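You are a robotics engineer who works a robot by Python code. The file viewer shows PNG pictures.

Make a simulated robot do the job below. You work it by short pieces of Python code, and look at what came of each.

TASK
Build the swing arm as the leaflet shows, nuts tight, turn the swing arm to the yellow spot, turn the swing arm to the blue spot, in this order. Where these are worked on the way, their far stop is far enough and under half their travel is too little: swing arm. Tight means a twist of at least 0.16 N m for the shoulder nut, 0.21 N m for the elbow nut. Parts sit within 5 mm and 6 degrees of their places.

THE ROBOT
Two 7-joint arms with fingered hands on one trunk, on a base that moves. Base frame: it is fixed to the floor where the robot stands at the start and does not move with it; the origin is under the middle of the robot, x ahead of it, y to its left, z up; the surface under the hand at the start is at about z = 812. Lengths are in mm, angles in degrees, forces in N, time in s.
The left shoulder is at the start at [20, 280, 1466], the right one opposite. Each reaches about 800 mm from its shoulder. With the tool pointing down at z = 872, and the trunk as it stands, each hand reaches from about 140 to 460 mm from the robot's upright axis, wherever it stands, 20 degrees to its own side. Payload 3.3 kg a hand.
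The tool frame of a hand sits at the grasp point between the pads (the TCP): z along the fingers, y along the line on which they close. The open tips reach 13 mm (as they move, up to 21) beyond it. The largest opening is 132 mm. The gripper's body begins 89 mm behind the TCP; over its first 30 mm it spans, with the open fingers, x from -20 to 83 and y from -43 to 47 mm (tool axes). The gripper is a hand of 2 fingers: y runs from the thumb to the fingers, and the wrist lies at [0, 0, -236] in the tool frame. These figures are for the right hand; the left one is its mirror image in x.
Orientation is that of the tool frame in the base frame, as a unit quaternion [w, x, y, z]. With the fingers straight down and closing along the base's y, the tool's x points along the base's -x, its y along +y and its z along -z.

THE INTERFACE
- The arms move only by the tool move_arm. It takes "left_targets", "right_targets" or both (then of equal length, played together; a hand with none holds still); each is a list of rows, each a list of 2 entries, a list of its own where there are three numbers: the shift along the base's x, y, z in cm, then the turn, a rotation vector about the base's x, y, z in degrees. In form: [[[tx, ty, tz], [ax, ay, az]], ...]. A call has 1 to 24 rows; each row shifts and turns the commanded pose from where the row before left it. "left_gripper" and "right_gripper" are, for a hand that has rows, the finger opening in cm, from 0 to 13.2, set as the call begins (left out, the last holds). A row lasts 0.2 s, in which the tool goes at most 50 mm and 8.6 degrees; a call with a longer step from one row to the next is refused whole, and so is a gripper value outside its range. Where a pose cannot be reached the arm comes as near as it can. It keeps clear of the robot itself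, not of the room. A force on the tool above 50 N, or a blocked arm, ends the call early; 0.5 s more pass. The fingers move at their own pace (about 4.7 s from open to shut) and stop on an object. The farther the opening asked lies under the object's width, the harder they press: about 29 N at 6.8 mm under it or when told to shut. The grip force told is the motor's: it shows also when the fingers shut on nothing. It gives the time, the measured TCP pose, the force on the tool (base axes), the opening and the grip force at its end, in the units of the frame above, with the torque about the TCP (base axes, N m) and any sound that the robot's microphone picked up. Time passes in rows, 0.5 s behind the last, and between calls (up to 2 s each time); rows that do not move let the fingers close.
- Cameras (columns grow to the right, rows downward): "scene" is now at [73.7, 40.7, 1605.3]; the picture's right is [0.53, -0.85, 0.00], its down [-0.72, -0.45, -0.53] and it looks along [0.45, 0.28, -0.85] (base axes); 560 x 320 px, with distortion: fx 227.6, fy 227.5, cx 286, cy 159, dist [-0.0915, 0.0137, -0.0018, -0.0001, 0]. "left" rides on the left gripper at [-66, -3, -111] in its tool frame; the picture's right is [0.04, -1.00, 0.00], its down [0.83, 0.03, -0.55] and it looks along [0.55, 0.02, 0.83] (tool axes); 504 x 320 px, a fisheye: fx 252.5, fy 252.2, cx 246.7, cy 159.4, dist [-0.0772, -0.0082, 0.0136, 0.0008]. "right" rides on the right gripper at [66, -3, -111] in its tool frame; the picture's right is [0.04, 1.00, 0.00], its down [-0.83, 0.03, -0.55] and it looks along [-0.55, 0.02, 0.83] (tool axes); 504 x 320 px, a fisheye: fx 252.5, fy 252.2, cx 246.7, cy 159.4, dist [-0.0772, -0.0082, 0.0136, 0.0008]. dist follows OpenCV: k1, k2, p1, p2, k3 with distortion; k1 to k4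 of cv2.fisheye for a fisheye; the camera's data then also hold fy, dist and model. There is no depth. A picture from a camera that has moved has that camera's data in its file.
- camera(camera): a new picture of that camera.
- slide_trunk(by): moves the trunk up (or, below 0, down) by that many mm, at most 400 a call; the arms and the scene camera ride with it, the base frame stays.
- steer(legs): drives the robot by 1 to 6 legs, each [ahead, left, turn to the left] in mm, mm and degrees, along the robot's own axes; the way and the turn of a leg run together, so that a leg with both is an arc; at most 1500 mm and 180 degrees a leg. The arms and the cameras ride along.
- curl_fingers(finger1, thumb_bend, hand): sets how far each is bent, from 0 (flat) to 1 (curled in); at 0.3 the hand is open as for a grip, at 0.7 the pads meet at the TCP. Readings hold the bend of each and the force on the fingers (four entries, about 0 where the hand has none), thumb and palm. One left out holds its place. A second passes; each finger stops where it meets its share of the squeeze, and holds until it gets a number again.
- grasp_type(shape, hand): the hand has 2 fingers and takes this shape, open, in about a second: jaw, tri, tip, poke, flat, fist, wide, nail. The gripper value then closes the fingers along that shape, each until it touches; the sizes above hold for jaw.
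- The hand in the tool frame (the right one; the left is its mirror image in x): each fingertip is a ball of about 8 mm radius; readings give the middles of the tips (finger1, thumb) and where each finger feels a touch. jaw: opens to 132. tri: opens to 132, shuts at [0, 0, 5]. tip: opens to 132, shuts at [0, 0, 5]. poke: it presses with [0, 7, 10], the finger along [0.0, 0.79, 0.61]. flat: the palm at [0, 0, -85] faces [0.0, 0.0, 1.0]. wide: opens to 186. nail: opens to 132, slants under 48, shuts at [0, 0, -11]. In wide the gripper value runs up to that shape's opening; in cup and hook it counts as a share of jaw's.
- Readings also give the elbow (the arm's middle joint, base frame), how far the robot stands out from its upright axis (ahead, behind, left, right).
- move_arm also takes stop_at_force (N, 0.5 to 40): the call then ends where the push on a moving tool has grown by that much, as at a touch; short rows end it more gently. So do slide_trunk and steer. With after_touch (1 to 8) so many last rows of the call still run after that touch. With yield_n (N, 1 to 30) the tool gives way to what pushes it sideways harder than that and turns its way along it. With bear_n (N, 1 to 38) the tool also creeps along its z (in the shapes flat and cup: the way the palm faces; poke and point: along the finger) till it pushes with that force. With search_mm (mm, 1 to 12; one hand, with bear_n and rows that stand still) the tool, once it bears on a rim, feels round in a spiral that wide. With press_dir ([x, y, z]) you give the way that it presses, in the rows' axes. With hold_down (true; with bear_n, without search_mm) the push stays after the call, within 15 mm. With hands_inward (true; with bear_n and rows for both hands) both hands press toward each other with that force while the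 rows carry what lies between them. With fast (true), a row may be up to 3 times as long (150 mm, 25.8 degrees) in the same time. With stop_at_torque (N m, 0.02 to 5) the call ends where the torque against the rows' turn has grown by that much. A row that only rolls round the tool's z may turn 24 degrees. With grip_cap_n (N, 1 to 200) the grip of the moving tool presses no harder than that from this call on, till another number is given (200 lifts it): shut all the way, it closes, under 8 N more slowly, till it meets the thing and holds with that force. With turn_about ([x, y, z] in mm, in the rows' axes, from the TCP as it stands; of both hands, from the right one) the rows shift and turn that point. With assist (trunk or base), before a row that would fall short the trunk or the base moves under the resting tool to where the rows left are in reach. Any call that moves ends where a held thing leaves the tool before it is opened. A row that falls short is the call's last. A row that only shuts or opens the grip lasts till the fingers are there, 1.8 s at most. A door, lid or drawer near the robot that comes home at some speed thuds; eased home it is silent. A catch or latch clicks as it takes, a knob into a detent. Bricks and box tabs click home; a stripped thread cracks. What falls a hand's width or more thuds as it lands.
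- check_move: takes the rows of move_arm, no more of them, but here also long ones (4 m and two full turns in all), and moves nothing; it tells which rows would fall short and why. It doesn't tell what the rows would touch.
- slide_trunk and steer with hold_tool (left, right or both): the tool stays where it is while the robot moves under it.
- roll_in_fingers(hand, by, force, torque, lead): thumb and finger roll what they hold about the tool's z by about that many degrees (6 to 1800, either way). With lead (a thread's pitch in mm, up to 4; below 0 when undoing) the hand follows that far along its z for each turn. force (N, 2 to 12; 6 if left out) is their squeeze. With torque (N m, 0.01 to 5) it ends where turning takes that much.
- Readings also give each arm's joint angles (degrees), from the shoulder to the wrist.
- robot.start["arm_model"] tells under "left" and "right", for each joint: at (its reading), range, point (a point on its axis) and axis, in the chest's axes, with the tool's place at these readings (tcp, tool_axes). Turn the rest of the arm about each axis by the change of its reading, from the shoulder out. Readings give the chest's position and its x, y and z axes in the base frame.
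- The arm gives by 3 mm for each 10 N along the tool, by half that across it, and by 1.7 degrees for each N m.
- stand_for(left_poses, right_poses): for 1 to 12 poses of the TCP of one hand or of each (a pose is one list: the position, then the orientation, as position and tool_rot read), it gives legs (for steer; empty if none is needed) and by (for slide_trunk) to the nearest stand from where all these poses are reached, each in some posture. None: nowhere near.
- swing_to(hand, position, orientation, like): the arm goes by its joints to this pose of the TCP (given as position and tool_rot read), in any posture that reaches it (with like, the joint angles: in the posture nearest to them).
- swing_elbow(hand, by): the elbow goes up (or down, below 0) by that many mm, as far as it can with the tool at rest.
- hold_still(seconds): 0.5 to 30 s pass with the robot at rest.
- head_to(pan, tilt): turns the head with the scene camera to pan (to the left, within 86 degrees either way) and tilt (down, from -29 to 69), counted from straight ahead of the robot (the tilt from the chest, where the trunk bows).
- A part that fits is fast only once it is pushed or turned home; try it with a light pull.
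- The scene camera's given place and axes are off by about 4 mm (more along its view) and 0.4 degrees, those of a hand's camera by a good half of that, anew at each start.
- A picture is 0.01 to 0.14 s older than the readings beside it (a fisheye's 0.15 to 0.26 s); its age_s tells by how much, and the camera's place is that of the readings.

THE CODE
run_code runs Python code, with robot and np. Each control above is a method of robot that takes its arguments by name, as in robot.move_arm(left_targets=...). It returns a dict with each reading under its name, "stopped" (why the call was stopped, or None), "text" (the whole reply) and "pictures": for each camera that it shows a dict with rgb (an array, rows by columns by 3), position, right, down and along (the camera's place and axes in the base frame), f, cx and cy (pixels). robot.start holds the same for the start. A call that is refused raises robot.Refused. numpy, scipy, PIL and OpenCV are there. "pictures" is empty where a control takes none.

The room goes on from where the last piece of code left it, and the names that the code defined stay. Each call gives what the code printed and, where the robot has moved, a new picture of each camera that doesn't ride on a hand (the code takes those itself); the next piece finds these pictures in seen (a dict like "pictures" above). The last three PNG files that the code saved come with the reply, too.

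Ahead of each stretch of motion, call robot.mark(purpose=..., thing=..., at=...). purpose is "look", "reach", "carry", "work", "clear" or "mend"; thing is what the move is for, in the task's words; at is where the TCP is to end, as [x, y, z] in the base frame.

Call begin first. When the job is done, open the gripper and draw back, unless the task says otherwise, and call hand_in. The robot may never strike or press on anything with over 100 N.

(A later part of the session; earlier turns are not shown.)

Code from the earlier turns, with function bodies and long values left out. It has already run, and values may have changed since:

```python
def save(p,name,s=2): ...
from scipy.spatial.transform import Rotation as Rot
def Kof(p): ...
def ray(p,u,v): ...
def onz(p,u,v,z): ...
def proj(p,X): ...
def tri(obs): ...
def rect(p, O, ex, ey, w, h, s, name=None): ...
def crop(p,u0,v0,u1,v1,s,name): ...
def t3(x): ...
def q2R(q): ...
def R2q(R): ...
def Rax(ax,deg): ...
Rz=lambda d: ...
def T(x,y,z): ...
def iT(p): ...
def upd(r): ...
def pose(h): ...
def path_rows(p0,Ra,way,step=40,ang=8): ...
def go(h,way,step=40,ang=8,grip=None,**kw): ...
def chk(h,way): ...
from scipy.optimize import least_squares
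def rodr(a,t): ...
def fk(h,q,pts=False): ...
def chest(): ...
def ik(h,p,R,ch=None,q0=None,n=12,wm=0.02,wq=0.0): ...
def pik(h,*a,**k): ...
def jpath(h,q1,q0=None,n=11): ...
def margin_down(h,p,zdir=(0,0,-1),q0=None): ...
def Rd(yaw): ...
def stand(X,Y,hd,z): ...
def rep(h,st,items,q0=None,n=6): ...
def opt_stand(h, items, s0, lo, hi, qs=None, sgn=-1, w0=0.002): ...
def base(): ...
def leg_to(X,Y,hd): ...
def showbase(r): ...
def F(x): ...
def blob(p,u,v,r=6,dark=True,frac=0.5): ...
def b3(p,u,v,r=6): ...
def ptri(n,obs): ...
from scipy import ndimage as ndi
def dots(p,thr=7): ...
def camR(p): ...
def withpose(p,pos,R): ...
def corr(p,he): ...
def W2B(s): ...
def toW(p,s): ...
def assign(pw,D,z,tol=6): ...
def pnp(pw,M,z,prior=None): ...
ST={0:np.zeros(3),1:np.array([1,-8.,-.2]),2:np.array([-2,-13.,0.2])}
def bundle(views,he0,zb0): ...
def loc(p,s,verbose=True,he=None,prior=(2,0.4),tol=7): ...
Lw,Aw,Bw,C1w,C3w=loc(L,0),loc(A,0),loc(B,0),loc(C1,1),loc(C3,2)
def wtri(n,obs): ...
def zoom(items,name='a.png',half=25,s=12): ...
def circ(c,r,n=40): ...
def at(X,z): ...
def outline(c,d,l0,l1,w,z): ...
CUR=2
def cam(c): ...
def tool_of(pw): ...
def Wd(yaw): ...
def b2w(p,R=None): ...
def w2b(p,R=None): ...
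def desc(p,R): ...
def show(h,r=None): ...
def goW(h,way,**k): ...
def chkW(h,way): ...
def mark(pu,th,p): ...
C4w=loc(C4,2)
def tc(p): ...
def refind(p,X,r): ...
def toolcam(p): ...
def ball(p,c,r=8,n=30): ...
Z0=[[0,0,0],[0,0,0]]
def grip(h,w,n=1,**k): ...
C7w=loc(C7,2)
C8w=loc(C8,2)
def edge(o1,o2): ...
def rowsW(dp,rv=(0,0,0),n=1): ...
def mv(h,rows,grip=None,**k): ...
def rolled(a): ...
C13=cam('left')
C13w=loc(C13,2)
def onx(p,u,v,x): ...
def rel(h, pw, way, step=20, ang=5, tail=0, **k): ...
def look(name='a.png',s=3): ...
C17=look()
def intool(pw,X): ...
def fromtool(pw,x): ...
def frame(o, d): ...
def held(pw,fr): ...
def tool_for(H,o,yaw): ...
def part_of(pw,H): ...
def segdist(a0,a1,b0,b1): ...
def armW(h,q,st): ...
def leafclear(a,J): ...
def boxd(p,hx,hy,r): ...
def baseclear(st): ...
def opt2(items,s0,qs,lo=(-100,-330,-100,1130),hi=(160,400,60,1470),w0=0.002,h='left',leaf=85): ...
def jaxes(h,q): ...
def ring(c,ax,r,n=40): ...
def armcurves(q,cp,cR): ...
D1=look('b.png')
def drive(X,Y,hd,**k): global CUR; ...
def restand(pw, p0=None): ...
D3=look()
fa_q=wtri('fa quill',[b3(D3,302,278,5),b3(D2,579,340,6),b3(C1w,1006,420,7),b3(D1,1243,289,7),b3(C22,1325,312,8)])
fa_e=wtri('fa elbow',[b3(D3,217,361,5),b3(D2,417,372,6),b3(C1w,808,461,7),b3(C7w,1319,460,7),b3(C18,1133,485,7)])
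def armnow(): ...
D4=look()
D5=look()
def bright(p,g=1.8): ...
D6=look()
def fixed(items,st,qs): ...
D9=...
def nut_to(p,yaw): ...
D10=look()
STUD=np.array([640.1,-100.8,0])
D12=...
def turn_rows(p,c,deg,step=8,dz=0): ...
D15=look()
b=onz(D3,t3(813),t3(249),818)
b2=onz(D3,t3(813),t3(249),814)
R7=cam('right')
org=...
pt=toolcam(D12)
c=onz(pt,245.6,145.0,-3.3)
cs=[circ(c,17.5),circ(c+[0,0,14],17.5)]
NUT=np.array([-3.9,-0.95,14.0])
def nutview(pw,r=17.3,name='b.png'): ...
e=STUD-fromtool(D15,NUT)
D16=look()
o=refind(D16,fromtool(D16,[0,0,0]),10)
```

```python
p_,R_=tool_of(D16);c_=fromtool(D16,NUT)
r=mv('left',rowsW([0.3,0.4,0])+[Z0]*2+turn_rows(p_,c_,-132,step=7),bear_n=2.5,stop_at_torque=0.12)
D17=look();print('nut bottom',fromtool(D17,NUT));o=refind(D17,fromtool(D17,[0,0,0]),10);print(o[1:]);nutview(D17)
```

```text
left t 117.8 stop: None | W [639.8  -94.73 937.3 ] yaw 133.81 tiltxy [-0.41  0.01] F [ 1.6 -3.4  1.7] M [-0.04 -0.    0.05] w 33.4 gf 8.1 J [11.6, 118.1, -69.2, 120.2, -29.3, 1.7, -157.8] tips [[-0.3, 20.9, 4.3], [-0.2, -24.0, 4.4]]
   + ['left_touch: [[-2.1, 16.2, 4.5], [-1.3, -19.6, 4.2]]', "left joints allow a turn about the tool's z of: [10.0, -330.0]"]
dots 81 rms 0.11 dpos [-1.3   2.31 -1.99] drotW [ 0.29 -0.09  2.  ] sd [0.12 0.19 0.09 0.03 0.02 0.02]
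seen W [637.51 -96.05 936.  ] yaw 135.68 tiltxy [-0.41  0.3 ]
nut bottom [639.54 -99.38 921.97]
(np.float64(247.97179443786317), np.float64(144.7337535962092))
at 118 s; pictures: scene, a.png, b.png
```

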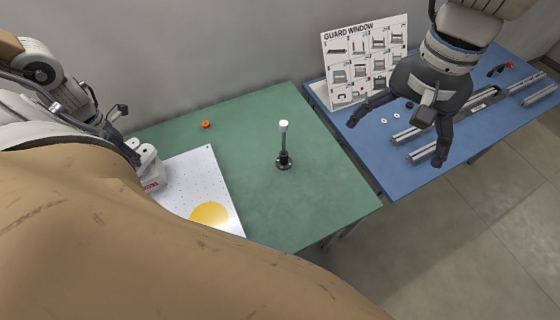

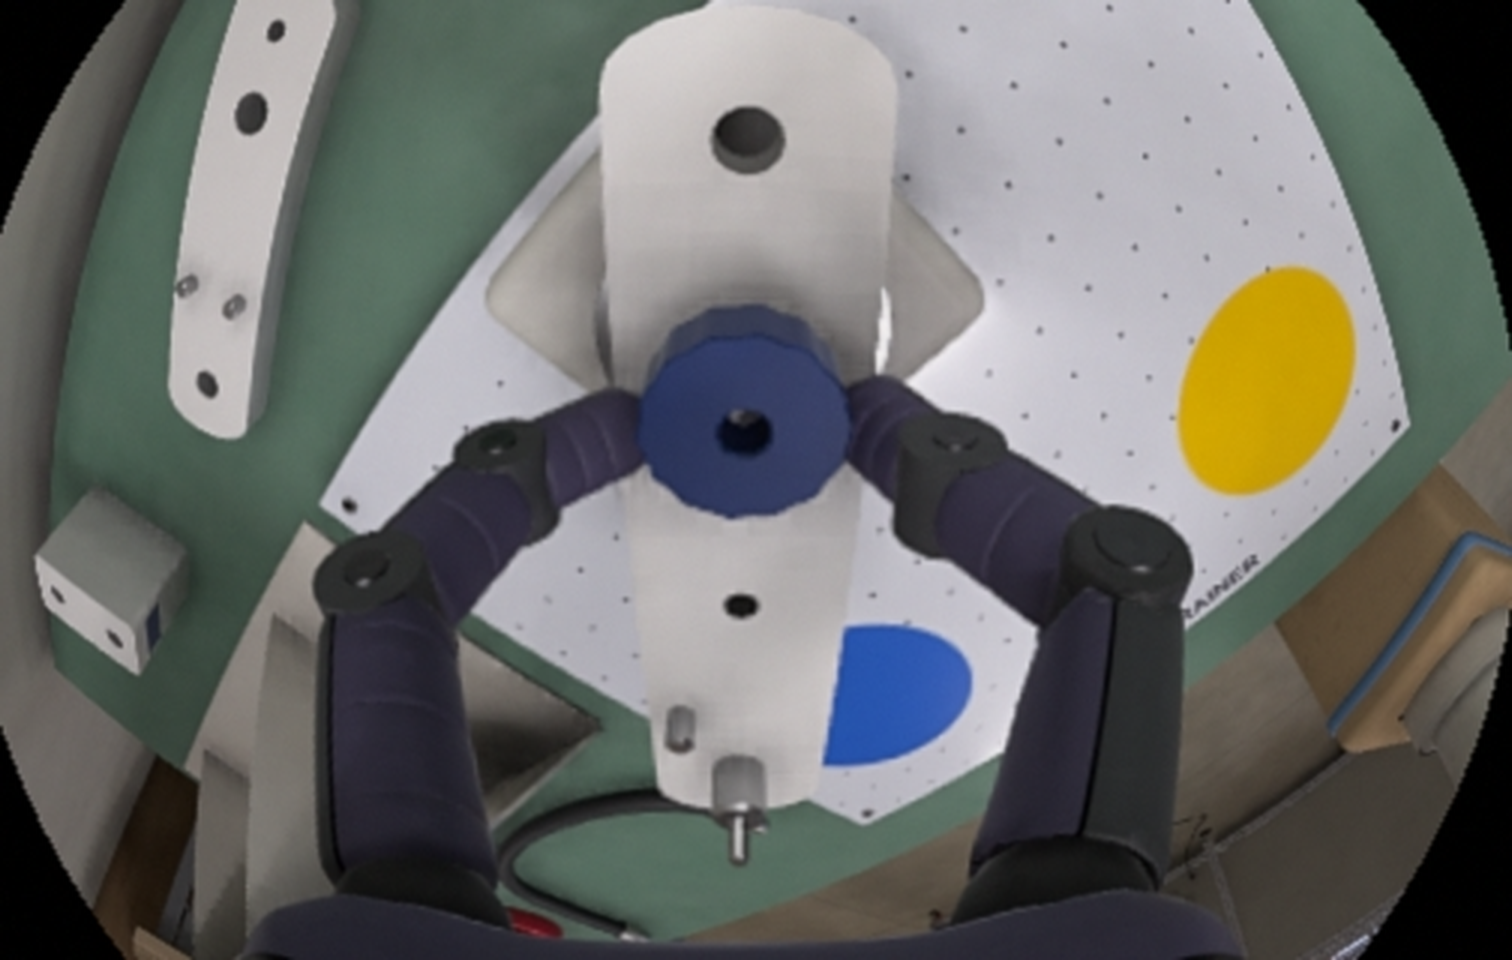

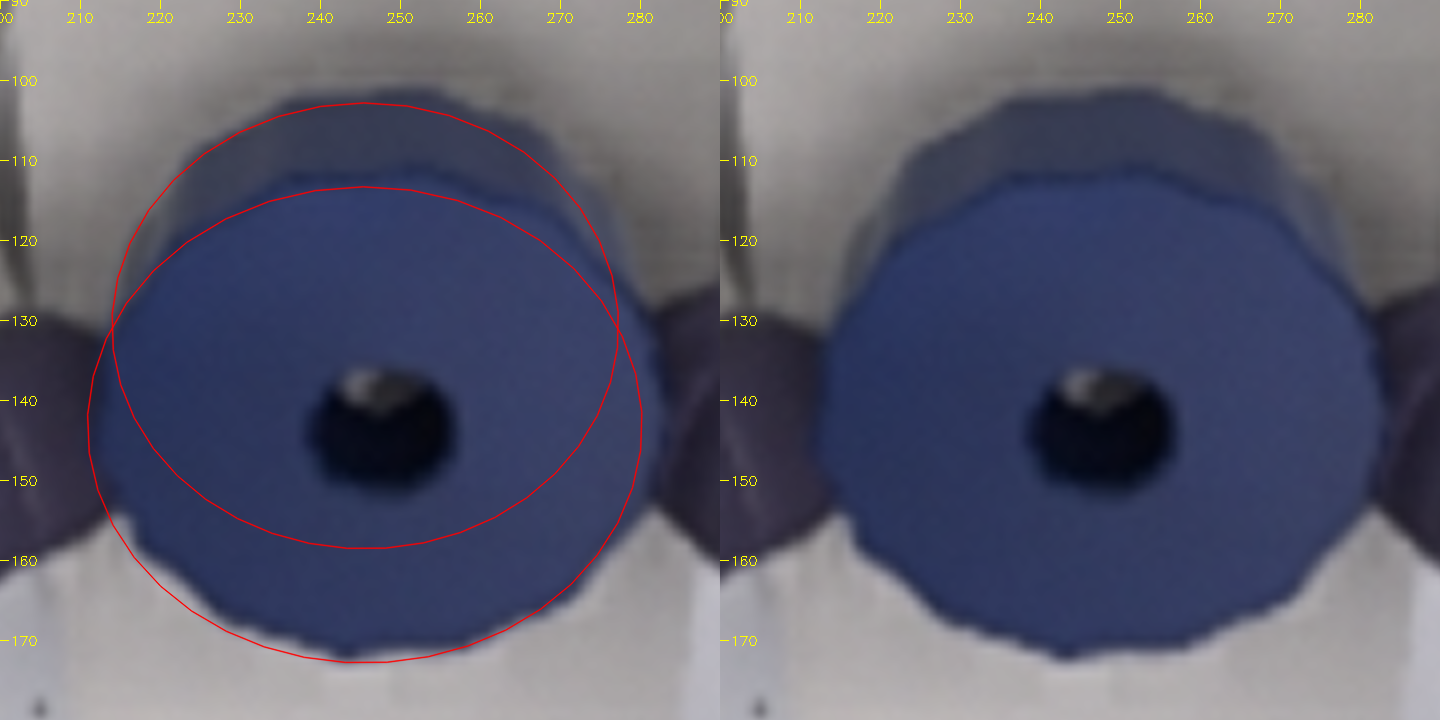

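```python
r=mv('left',[Z0],grip=4.8)
D18=look('b.png');p_,R_=tool_of(D18)
tgt=STUD+[0,0,937.5]
rv=np.degrees(Rot.from_matrix(Wd(np.degrees(np.arctan2(R_[1,0],R_[0,0])))@R_.T).as_rotvec())
r=mv('left',rowsW(tgt-p_,rv,n=2)+rowsW([0,0,0],[0,0,164],n=8)+[Z0])
D19=look();print(tgt-tool_of(D19)[0])
```

```text
left t 118.8 stop: None | W [639.24 -96.56 937.3 ] yaw 133.93 tiltxy [-0.51  0.07] F [0.72 0.67 0.8 ] M [-0.01 -0.01 -0.01] w 47.2 gf 0.1 J [11.5, 118.0, -69.2, 120.3, -29.5, 1.6, -157.6] tips [[0.1, 30.7, 4.5], [0.0, -32.0, 5.2]]
   + ['left_mean force: [0.46, -1.02, 0.75]', 'right_mean force: [-0.21, -0.05, 0.19]', "left joints allow a turn about the tool's z of: [10.0, -330.0]"]
dots 82 rms 0.11 dpos [-2.3   0.4  -1.89] drotW [0.11 0.06 0.18] sd [0.12 0.19 0.08 0.04 0.02 0.02]
seen W [637.05 -94.44 935.2 ] yaw 133.98 tiltxy [-0.52  0.2 ]
left t 121.5 stop: None | W [ 643.98 -100.75  938.1 ] yaw -62.16 tiltxy [-0.32 -0.01] F [0.28 1.18 0.3 ] M [-0.01  0.01  0.01] w 47.7 gf 0.1 J [26.5, 115.3, -73.6, 119.5, -40.7, 0.8, 4.7] tips [[0.2, 31.9, 4.8], [0.0, -32.0, 5.2]]
   + ["left joints allow a turn about the tool's z of: [180.0, -170.0]"]
dots 78 rms 0.12 dpos [-1.41 -1.32 -1.  ] drotW [-0.    0.16  0.15] sd [0.14 0.19 0.13 0.04 0.03 0.02]
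seen W [ 642.89 -102.72  937.57] yaw -62.07 tiltxy [-0.43 -0.07]
[-2.79  1.92 -0.07]
at 121 s; pictures: scene, b.png, a.png
```

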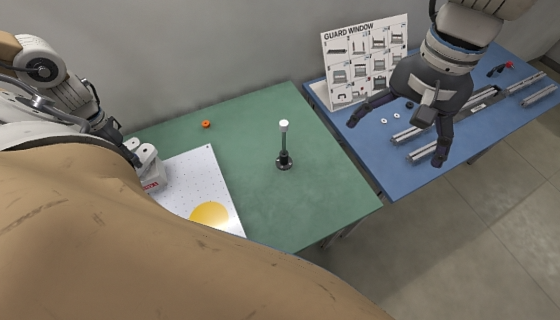

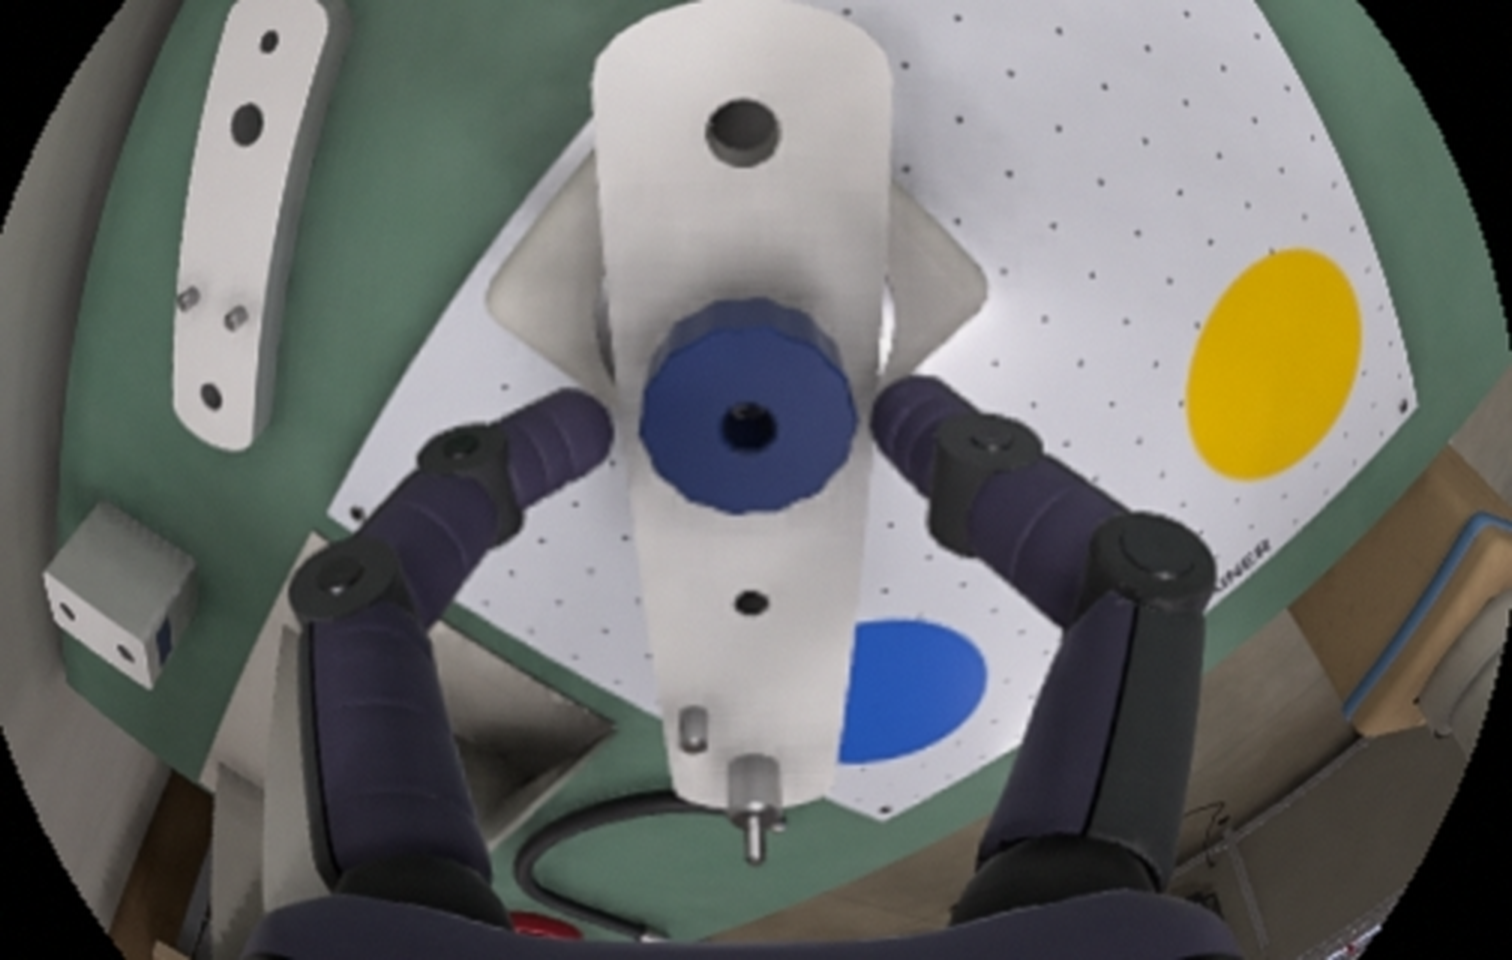

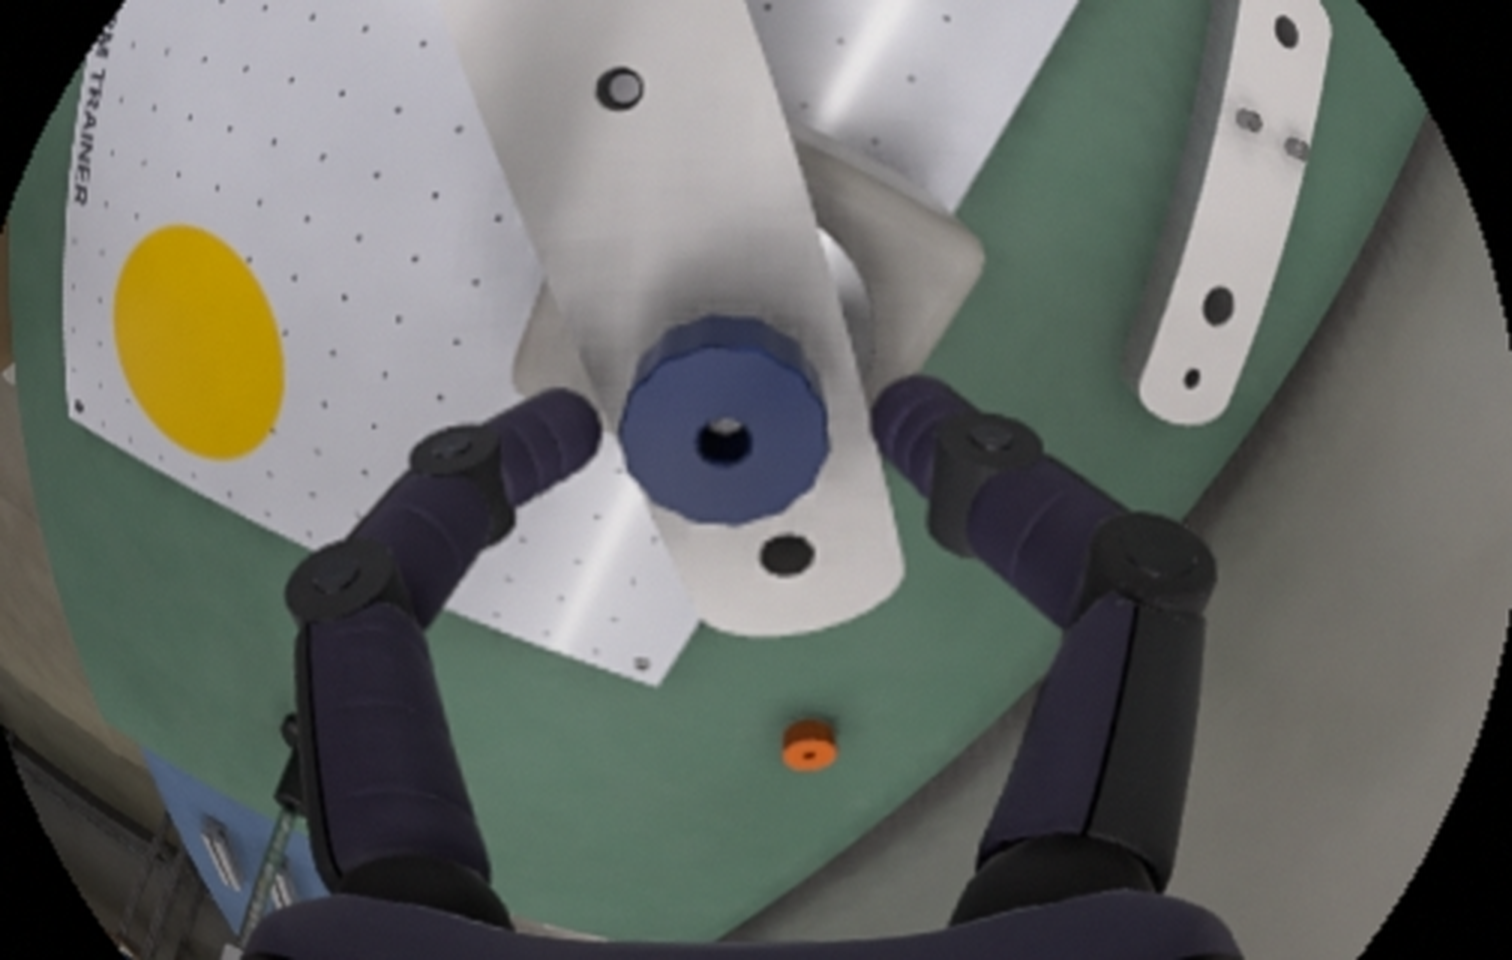

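```python
def nutfit(pw,c,z0,r0,col):
    # fit the top rim's far half to the colour edge: height and radius, with the axis known
    im=pw['rgb'].astype(np.float32); g=im.mean(2); pts=[]
    cdir=np.arctan2(c[1]-pw['position'][1],c[0]-pw['position'][0])
    for a in cdir+np.radians(np.r_[-60:61:4]):
        rr=np.linspace(r0-3.5,r0+3.5,57); X=np.c_[c[0]+rr*np.cos(a),c[1]+rr*np.sin(a),0*rr+z0]; q=proj(pw,X)
        v=np.stack([ndi.map_coordinates(im[...,k],[q[:,1],q[:,0]],order=1) for k in range(3)],1); dv=np.linalg.norm(np.gradient(ndi.gaussian_filter1d(v,2,axis=0),axis=0),axis=1); pts.append(q[np.argmax(dv)])
    r=least_squares(lambda z:[np.linalg.norm((onz(pw,u,v,z[0])-c)[:2])-r0 for u,v in pts],[z0],loss='soft_l1',f_scale=0.3); return round(r.x[0],2)
print('top',nutfit(D18,STUD,940,17.1,2),nutfit(D19,STUD,940,17.1,2))
r=mv('left',rowsW([-2.6,1.8,-0.3],n=2)+[Z0])
D20=look();print(tgt-tool_of(D20)[0],nutfit(D20,STUD,940,17.1,2))
r=upd(robot.roll_in_fingers(hand='left',by=360,lead=1.25,torque=0.22));show('left',r)
D21=look();print(tgt-tool_of(D21)[0],nutfit(D21,STUD,939,17.1,2))
```

```text
top 941.51 942.07
left t 122.3 stop: None | W [ 641.02 -100.8   937.5 ] yaw -62.26 tiltxy [-0.32 -0.01] F [ 0.33 -0.25 -0.6 ] M [ 0.   -0.02  0.  ] w 47.7 gf 0.0 J [26.5, 115.6, -73.9, 120.1, -40.4, 0.5, 4.8] tips [[0.2, 31.9, 4.8], [0.0, -32.0, 5.2]]
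   + ["left joints allow a turn about the tool's z of: [180.0, -170.0]"]
dots 76 rms 0.12 dpos [ 0.12 -0.01 -0.42] drotW [-0.02  0.07  0.09] sd [0.15 0.21 0.13 0.04 0.03 0.02]
seen W [ 640.38 -101.77  938.37] yaw -62.18 tiltxy [-0.36 -0.05]
[-0.28  0.97 -0.87] 942.37
left t 145.0 stop: None | W [ 641.22 -101.1   937.6 ] yaw -62.01 tiltxy [-0.25  0.23] F [0.22 0.01 0.5 ] M [ 0.02 -0.03  0.02] w 40.5 gf 0.2 J [19.6, 116.2, -70.7, 120.1, -36.5, 0.8, 6.0] tips [[-0.7, 27.9, 5.4], [-0.2, -29.4, 5.6]]
   + ['left_mean force: [0.7, 0.82, -0.56]', 'right_mean force: [0.02, 0.04, -0.17]', 'fingers rolled: 360.0', 'strokes: 4']
dots 76 rms 0.10 dpos [-0.33 -0.46 -1.02] drotW [0.14 0.19 0.12] sd [0.14 0.21 0.13 0.04 0.03 0.02]
seen W [ 640.8  -102.36  936.92] yaw -62.05 tiltxy [-0.36  0.28]
[-0.7   1.56  0.58] 941.03
at 145 s; pictures: scene, a.png
```

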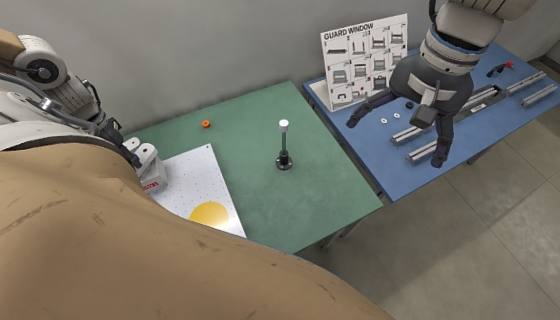

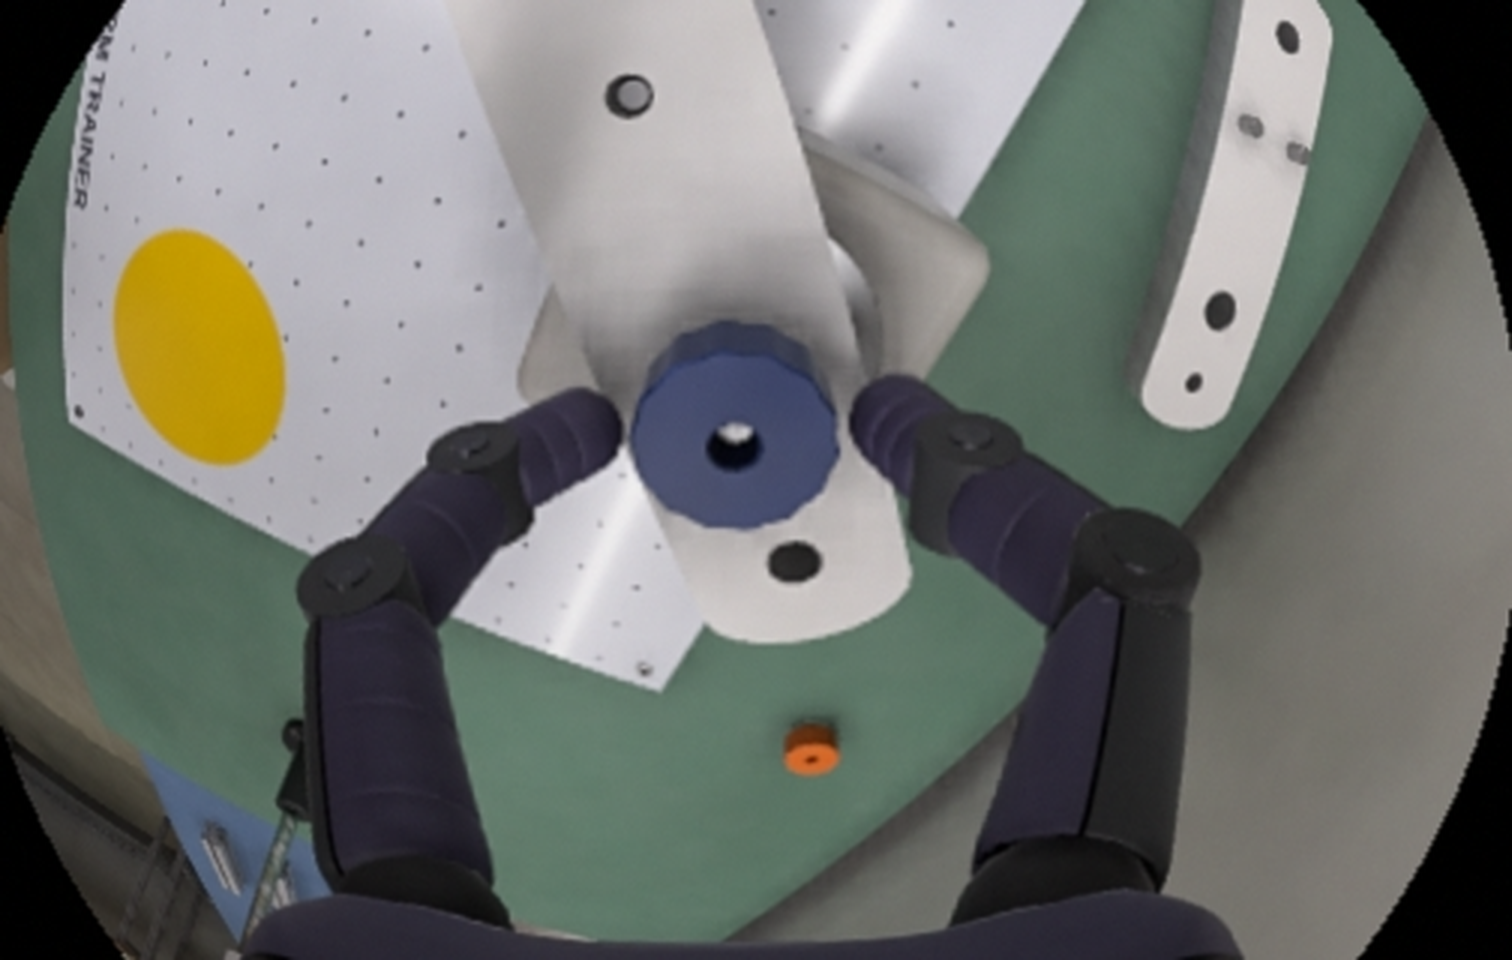

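```python
r=mv('left',rowsW([-0.5,1.2,0],n=1))
r=upd(robot.roll_in_fingers(hand='left',by=1260,lead=1.25,torque=0.22));show('left',r)
D22=look();print(tgt-tool_of(D22)[0],nutfit(D22,STUD,938,17.1,2))
```

```text
left t 145.4 stop: None | W [640.02 -98.3  938.3 ] yaw -61.90 tiltxy [-0.25  0.23] F [-0.75  0.54  0.8 ] M [-0.04 -0.    0.  ] w 40.6 gf 0.0 J [19.6, 116.4, -71.1, 120.4, -36.2, 0.6, 6.0] tips [[-0.7, 27.9, 5.4], [-0.2, -29.4, 5.6]]
   + ["left joints allow a turn about the tool's z of: [180.0, -170.0]"]
left t 191.0 stop: the twist at the wrist rose to the torque asked for | W [ 638.88 -100.21  934.8 ] yaw 171.48 tiltxy [-1.1   0.31] F [0.3 0.2 0.5] M [-0.01  0.01 -0.02] w 39.8 gf 0.1 J [2.4, 118.9, -64.2, 120.2, -25.0, 2.3, -117.8] tips [[-0.7, 27.9, 5.4], [-0.2, -29.4, 5.6]]
   + ['left_mean force: [-0.03, -0.24, -0.14]', 'right_mean force: [-0.01, 0.16, 0.08]', 'fingers rolled: 667.0', 'strokes: 7']
dots 93 rms 0.13 dpos [-2.89 -0.17 -1.65] drotW [0.02 0.04 0.04] sd [0.18 0.12 0.05 0.02 0.03 0.01]
seen W [ 636.13 -100.84  933.64] yaw 171.38 tiltxy [-1.12  0.43]
[3.97 0.04 3.86] 938.15
at 191 s; pictures: scene, a.png
```

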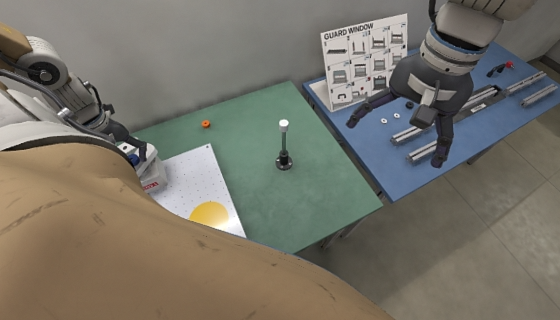

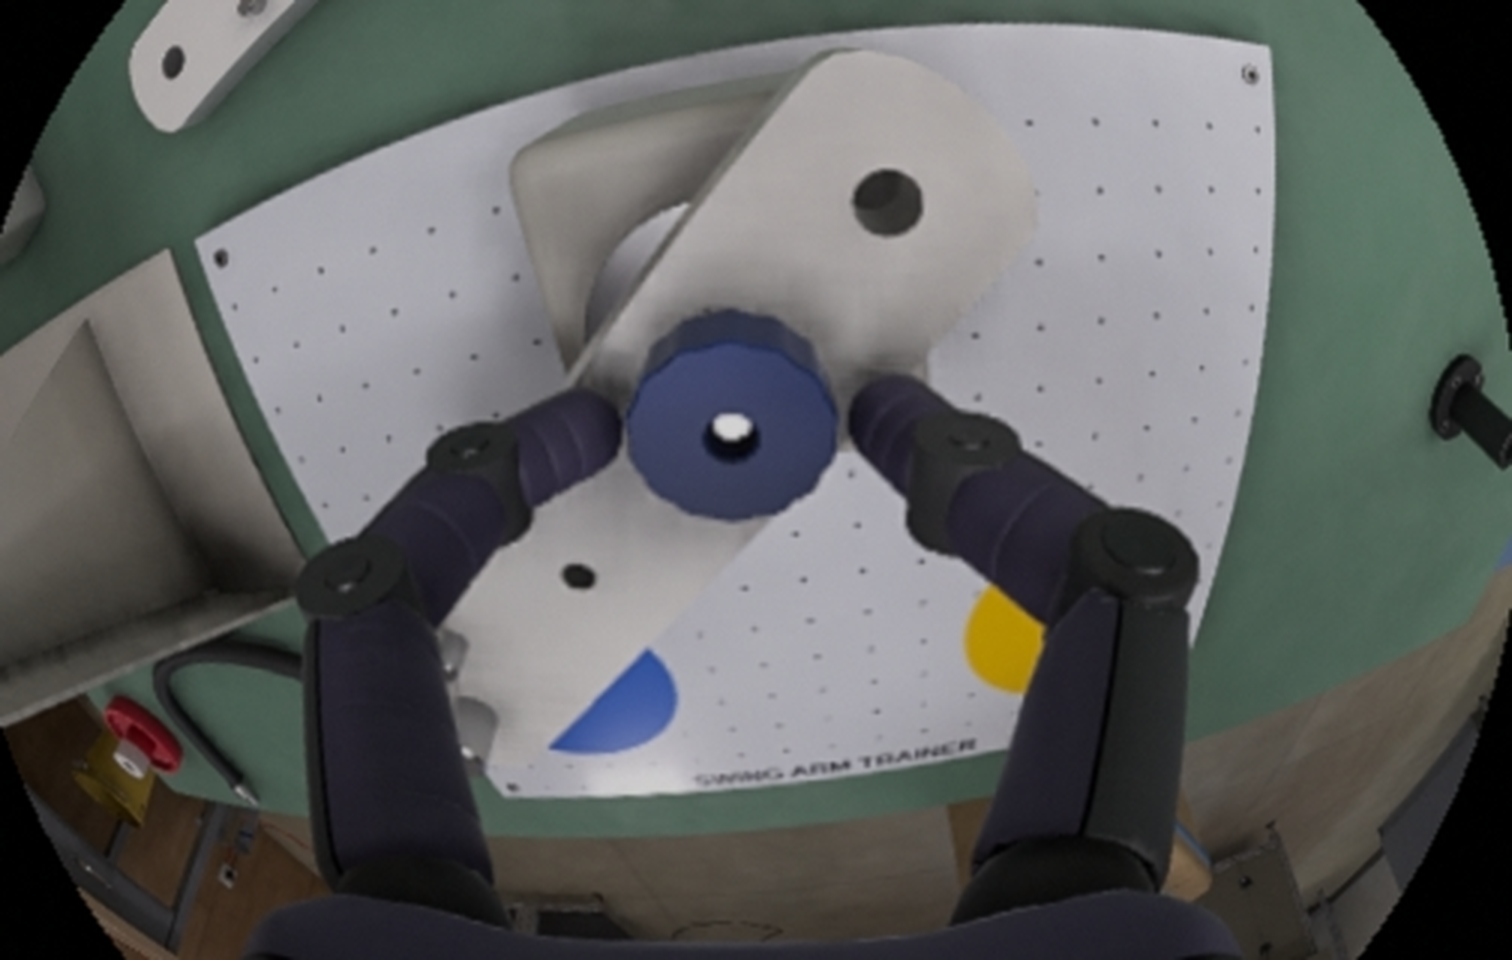

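```python
p_,R_=tool_of(D22);y_=np.degrees(np.arctan2(R_[1,0],R_[0,0]))
r=rel('left',D22,[(STUD+[-0.4,0,935],Wd(y_))],step=2.5,tail=1)
D23=look('b.png')
r=mv('left',[Z0]*2,grip=2.6,grip_cap_n=16)
def meanM(n=12):
    Rb,_=W2B(ST[CUR]); v=[];f=[]
    for i in range(n):
        r=robot.camera(camera='scene'); 
        if 'left_wrist_torque' in r: v.append(r['left_wrist_torque']); f.append(r['left_contact_force'])
    print(r.keys() if not v else ('M',Rb.T@np.mean(v,0),np.std(v,0),'F',Rb.T@np.mean(f,0)))
meanM(3)
D24=look('c.png')
r=mv('left',rowsW([0,0,0],[0,0,-24],n=16),stop_at_torque=0.22)
D25=look();print(nutfit(D25,STUD,938,17.1,2))
```

```text
left t 191.7 stop: None | W [642.15 -99.43 936.3 ] yaw 171.47 tiltxy [-0.58  0.05] F [-0.63  0.05  0.2 ] M [ 0.02 -0.02  0.  ] w 40.5 gf 0.1 J [2.8, 119.4, -65.2, 120.2, -24.0, 2.3, -118.2] tips [[-0.2, 29.0, 5.5], [-0.2, -29.4, 5.6]]
   + ["left joints allow a turn about the tool's z of: [60.0, -290.0]"]
dots 92 rms 0.13 dpos [-2.65 -0.47 -1.94] drotW [0.17 0.19 0.12] sd [0.18 0.12 0.06 0.02 0.03 0.01]
seen W [ 638.45 -100.16  934.22] yaw 171.39 tiltxy [-0.71  0.16]
left t 193.0 stop: None | W [ 641.08 -100.17  934.3 ] yaw 171.13 tiltxy [-0.11  0.03] F [-0.12 -2.34  0.5 ] M [-0.01  0.02 -0.06] w 31.8 gf 15.7 J [2.8, 119.2, -65.1, 120.5, -23.9, 1.5, -118.3] tips [[-0.2, 22.0, 3.9], [0.5, -22.7, 3.6]]
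   + ['left_mean force: [0.06, -1.49, -0.06]', 'left_touch: [[1.0, 17.3, 3.2], [-0.4, -18.5, 4.5]]', 'right_mean force: [-0.18, -0.37, 0.05]', "left joints allow a turn about the tool's z of: [60.0, -290.0]"]
dict_keys(['stopped', 'text', 'taken', 'pictures'])
dots 100 rms 0.13 dpos [-4.84 -0.68 -0.57] drotW [ 0.05 -0.27  0.18] sd [0.17 0.12 0.05 0.03 0.03 0.01]
seen W [ 638.91 -100.5   934.43] yaw 171.25 tiltxy [0.03 0.16]
left t 194.7 stop: stopped in row 5 (left hand): the torque grew by the amount asked; the commanded pose is now the measured one | W [ 641.44 -100.32  934.2 ] yaw 165.49 tiltxy [-0.18  0.18] F [ 0.6  -2.43  0.2 ] M [-0.07 -0.04  0.26] w 31.6 gf 15.5 J [2.1, 119.3, -64.7, 120.4, -23.7, 1.7, -123.9] tips [[-0.2, 22.0, 3.9], [0.5, -22.7, 3.6]]
   + ['left_touch: [[-0.1, 17.3, 4.2], [-0.6, -18.2, 4.4]]', "left joints allow a turn about the tool's z of: [50.0, -300.0]", 'stopped in row 5 (left hand): the torque grew by the amount asked; the commanded pose is now the measured one']
dots 92 rms 0.13 dpos [-2.56 -0.21 -1.  ] drotW [ 0.02 -0.02  0.14] sd [0.16 0.13 0.06 0.03 0.03 0.01]
seen W [ 639.43 -100.63  934.41] yaw 165.43 tiltxy [-0.2   0.23]
938.22
at 195 s; pictures: scene, b.png, c.png, a.png
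```

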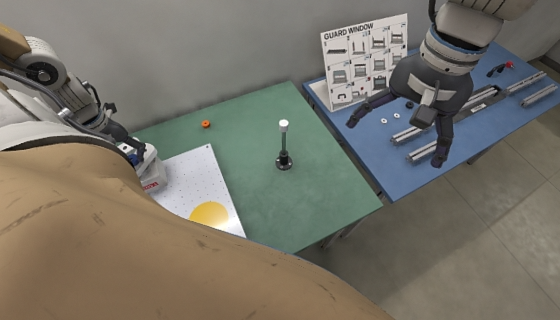

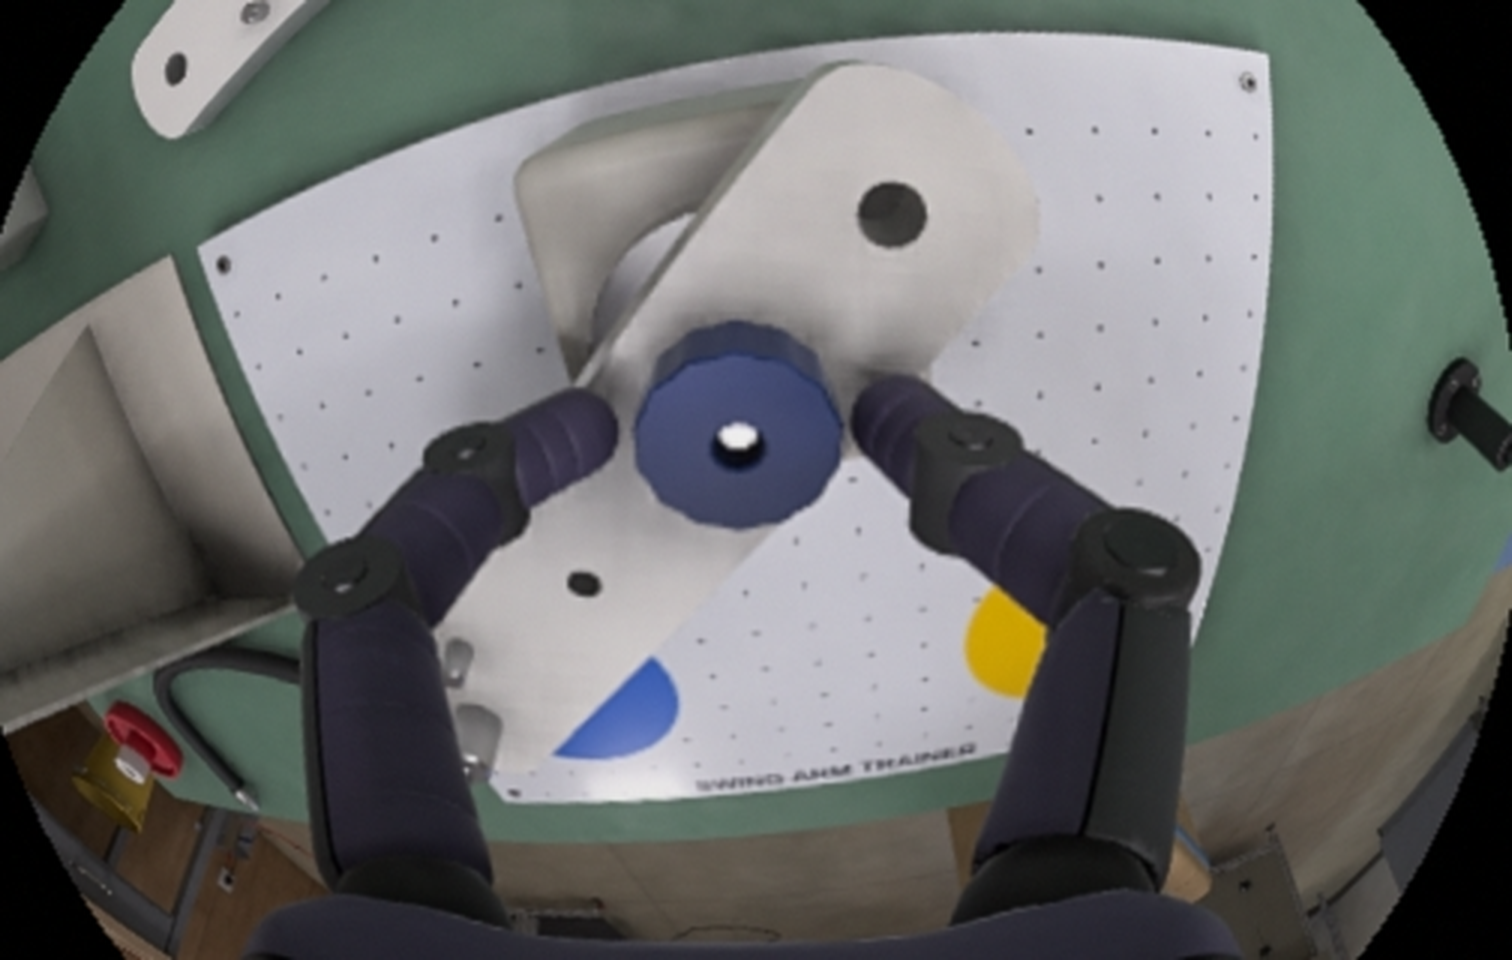

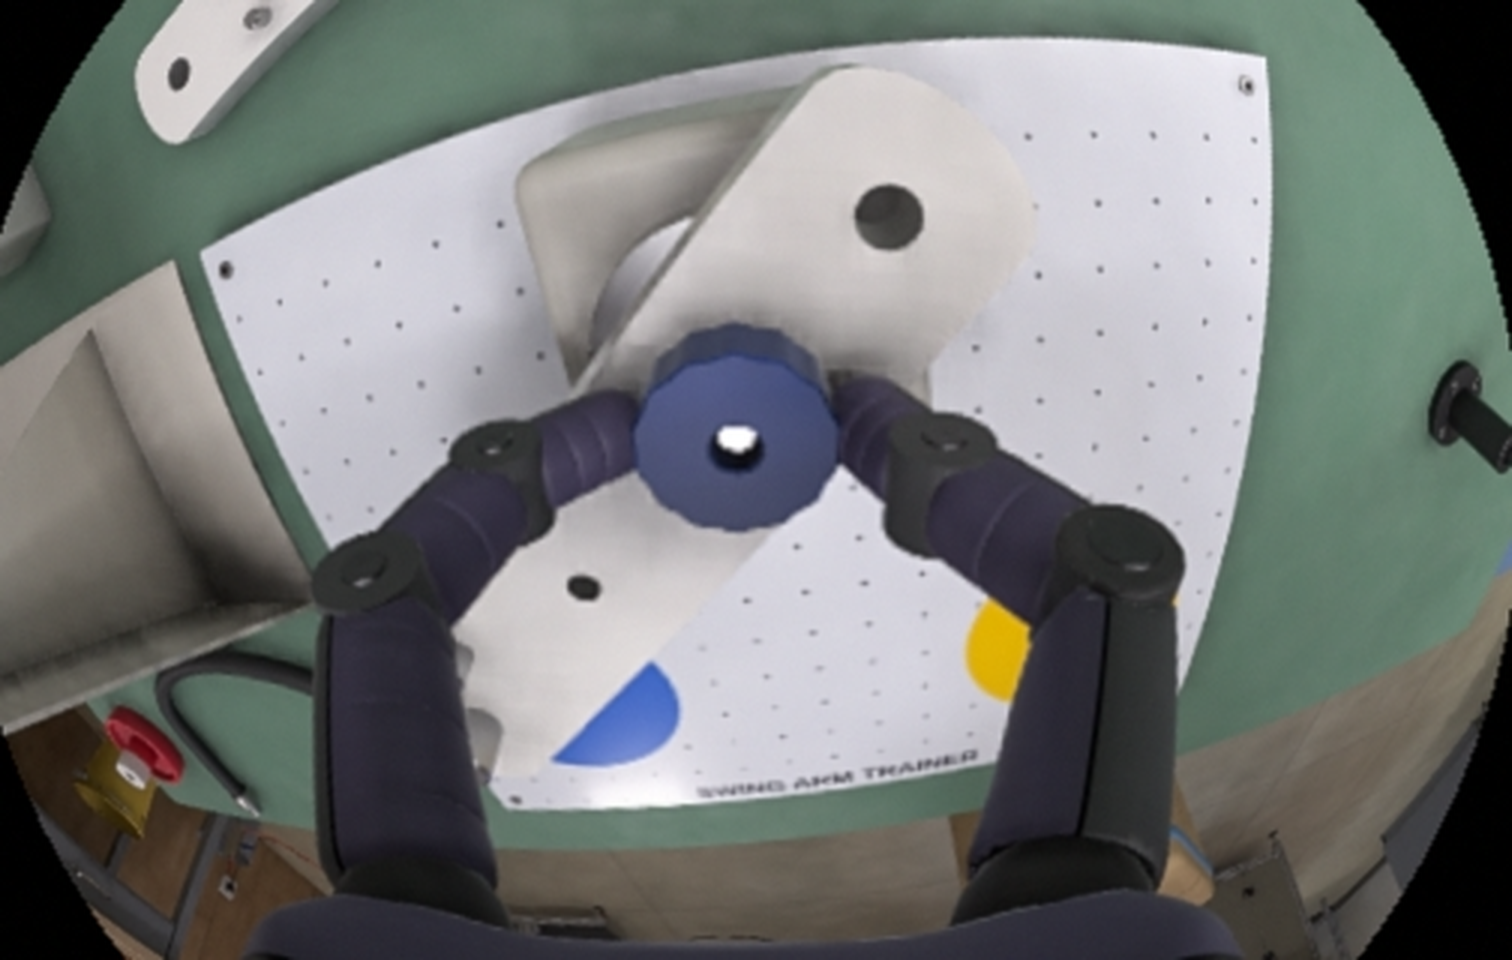

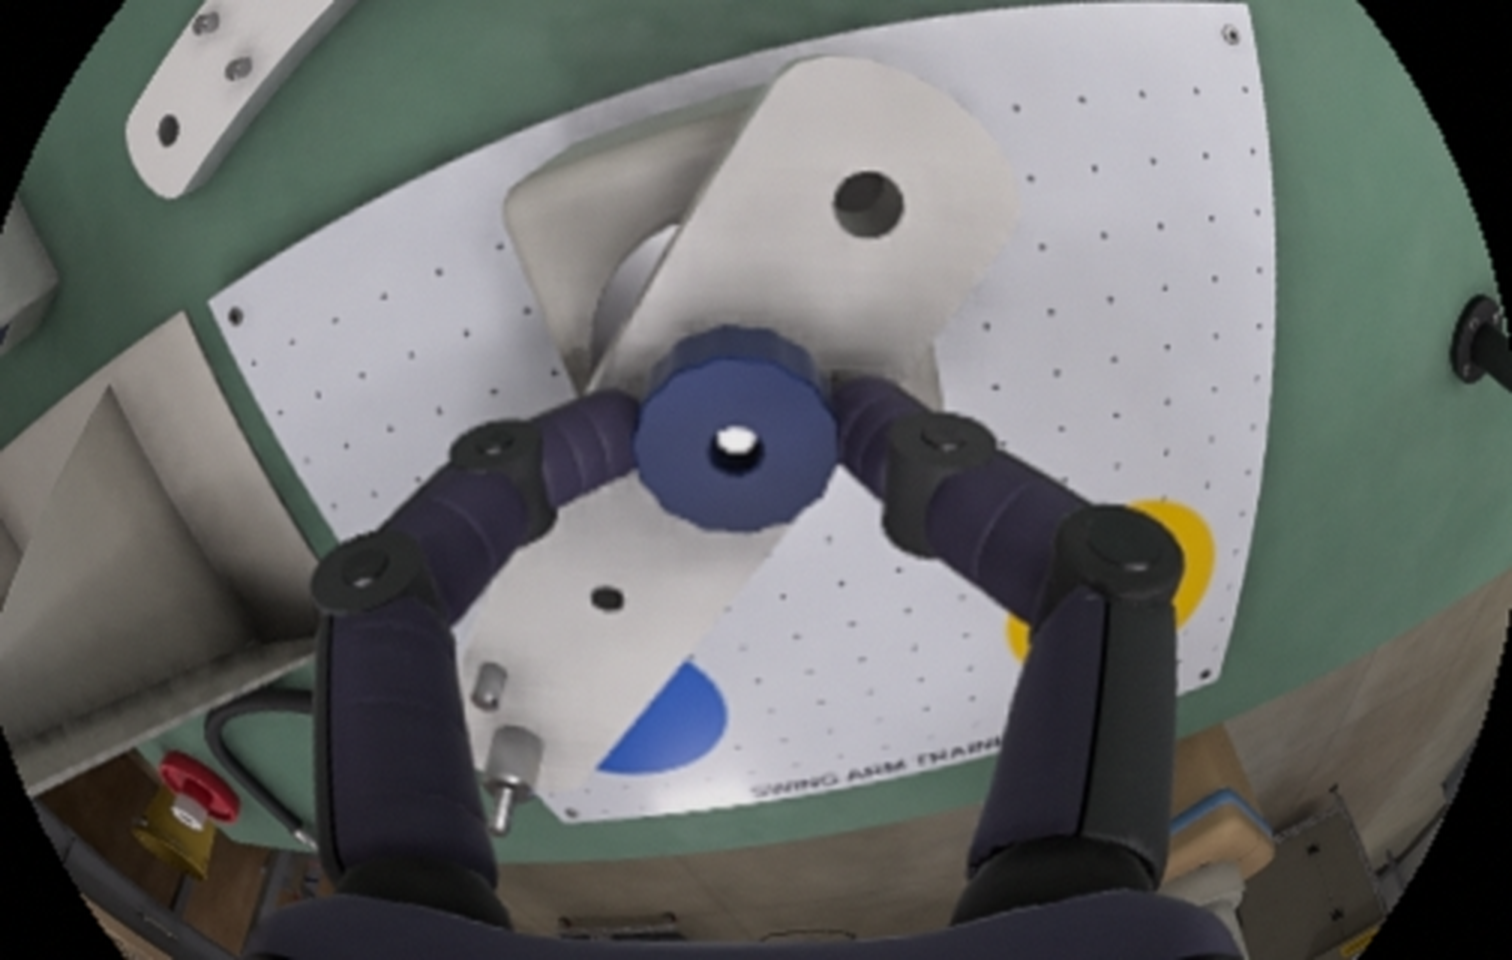

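```python
mark('clear','shoulder nut',[645,-95,975])
r=mv('left',[Z0],grip=4.6)
fd=(fa_e-fa_q);fd[2]=0;fd/=np.linalg.norm(fd);FY=np.degrees(np.arctan2(fd[1],fd[0]))
ends=[onz(D9,t3(u),t3(v),819.8) for u,v in ((860,222),(356,330))];e_=onz(*b3(D9,468,302,10),819.8);print([(x-e_)@fd for x in ends],FY)
g=fa_e-fd*50.5;g[2]=814.5
w=[([645,-95,972],Wd(-172)),([700,-55,972],Wd(-130)),([775,5,935],Wd(-85)),(g+[0,0,55],Wd(FY))]
r=chkW('left',w+[(g,Wd(FY))])
mark('reach','forearm',g)
r=goW('left',w,step=25,ang=8,grip=6.8);armnow()
E1=look()
```

```text
left t 195.8 stop: None | W [ 641.3  -100.15  934.  ] yaw 165.02 tiltxy [-0.07  0.15] F [ 0.55  0.53 -0.3 ] M [0.   0.01 0.  ] w 44.9 gf 0.1 J [2.0, 119.3, -64.4, 120.4, -23.9, 1.6, -124.1] tips [[0.1, 30.0, 5.1], [0.2, -31.5, 5.2]]
   + ['left_mean force: [0.46, -0.83, -0.26]', 'right_mean force: [0.17, 0.43, -0.06]', "left joints allow a turn about the tool's z of: [50.0, -300.0]"]
[np.float64(-146.369837057808), np.float64(53.34727013377107)] -72.88738138962621
every row is in reach
left fingertips at the last pose, as now bent (base frame): [[704.0, 304.0, 811.0], [751.0, 344.0, 811.0]]
left t 200.0 stop: None | W [797.22  21.71 868.9 ] yaw -72.91 tiltxy [-0.4  0.1] F [-0.64  0.27  0.  ] M [-0.01  0.    0.03] w 67.3 gf 0.2 J [12.7, 86.1, -63.2, 41.3, -48.7, 32.5, -48.3] tips [[1.1, 42.5, 5.6], [-0.2, -41.8, 4.8]]
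   + ["left joints allow a turn about the tool's z of: [130.0, -240.0]"]
shoulder [ 346. -169. 1304.] elbow [ 604.  -36. 1263.] j5 [ 778.  -12. 1167.] j6 [ 793.   22. 1107.] leaf [267. 212. 181. 176.]
dots 38 rms 0.08 dpos [-1.09 -0.41 -0.46] drotW [-0.08  0.16  0.25] sd [0.16 0.26 0.27 0.07 0.05 0.04]
seen W [795.36  20.55 867.74] yaw -72.87 tiltxy [-0.52  0.06]
at 200 s; pictures: scene, a.png
```

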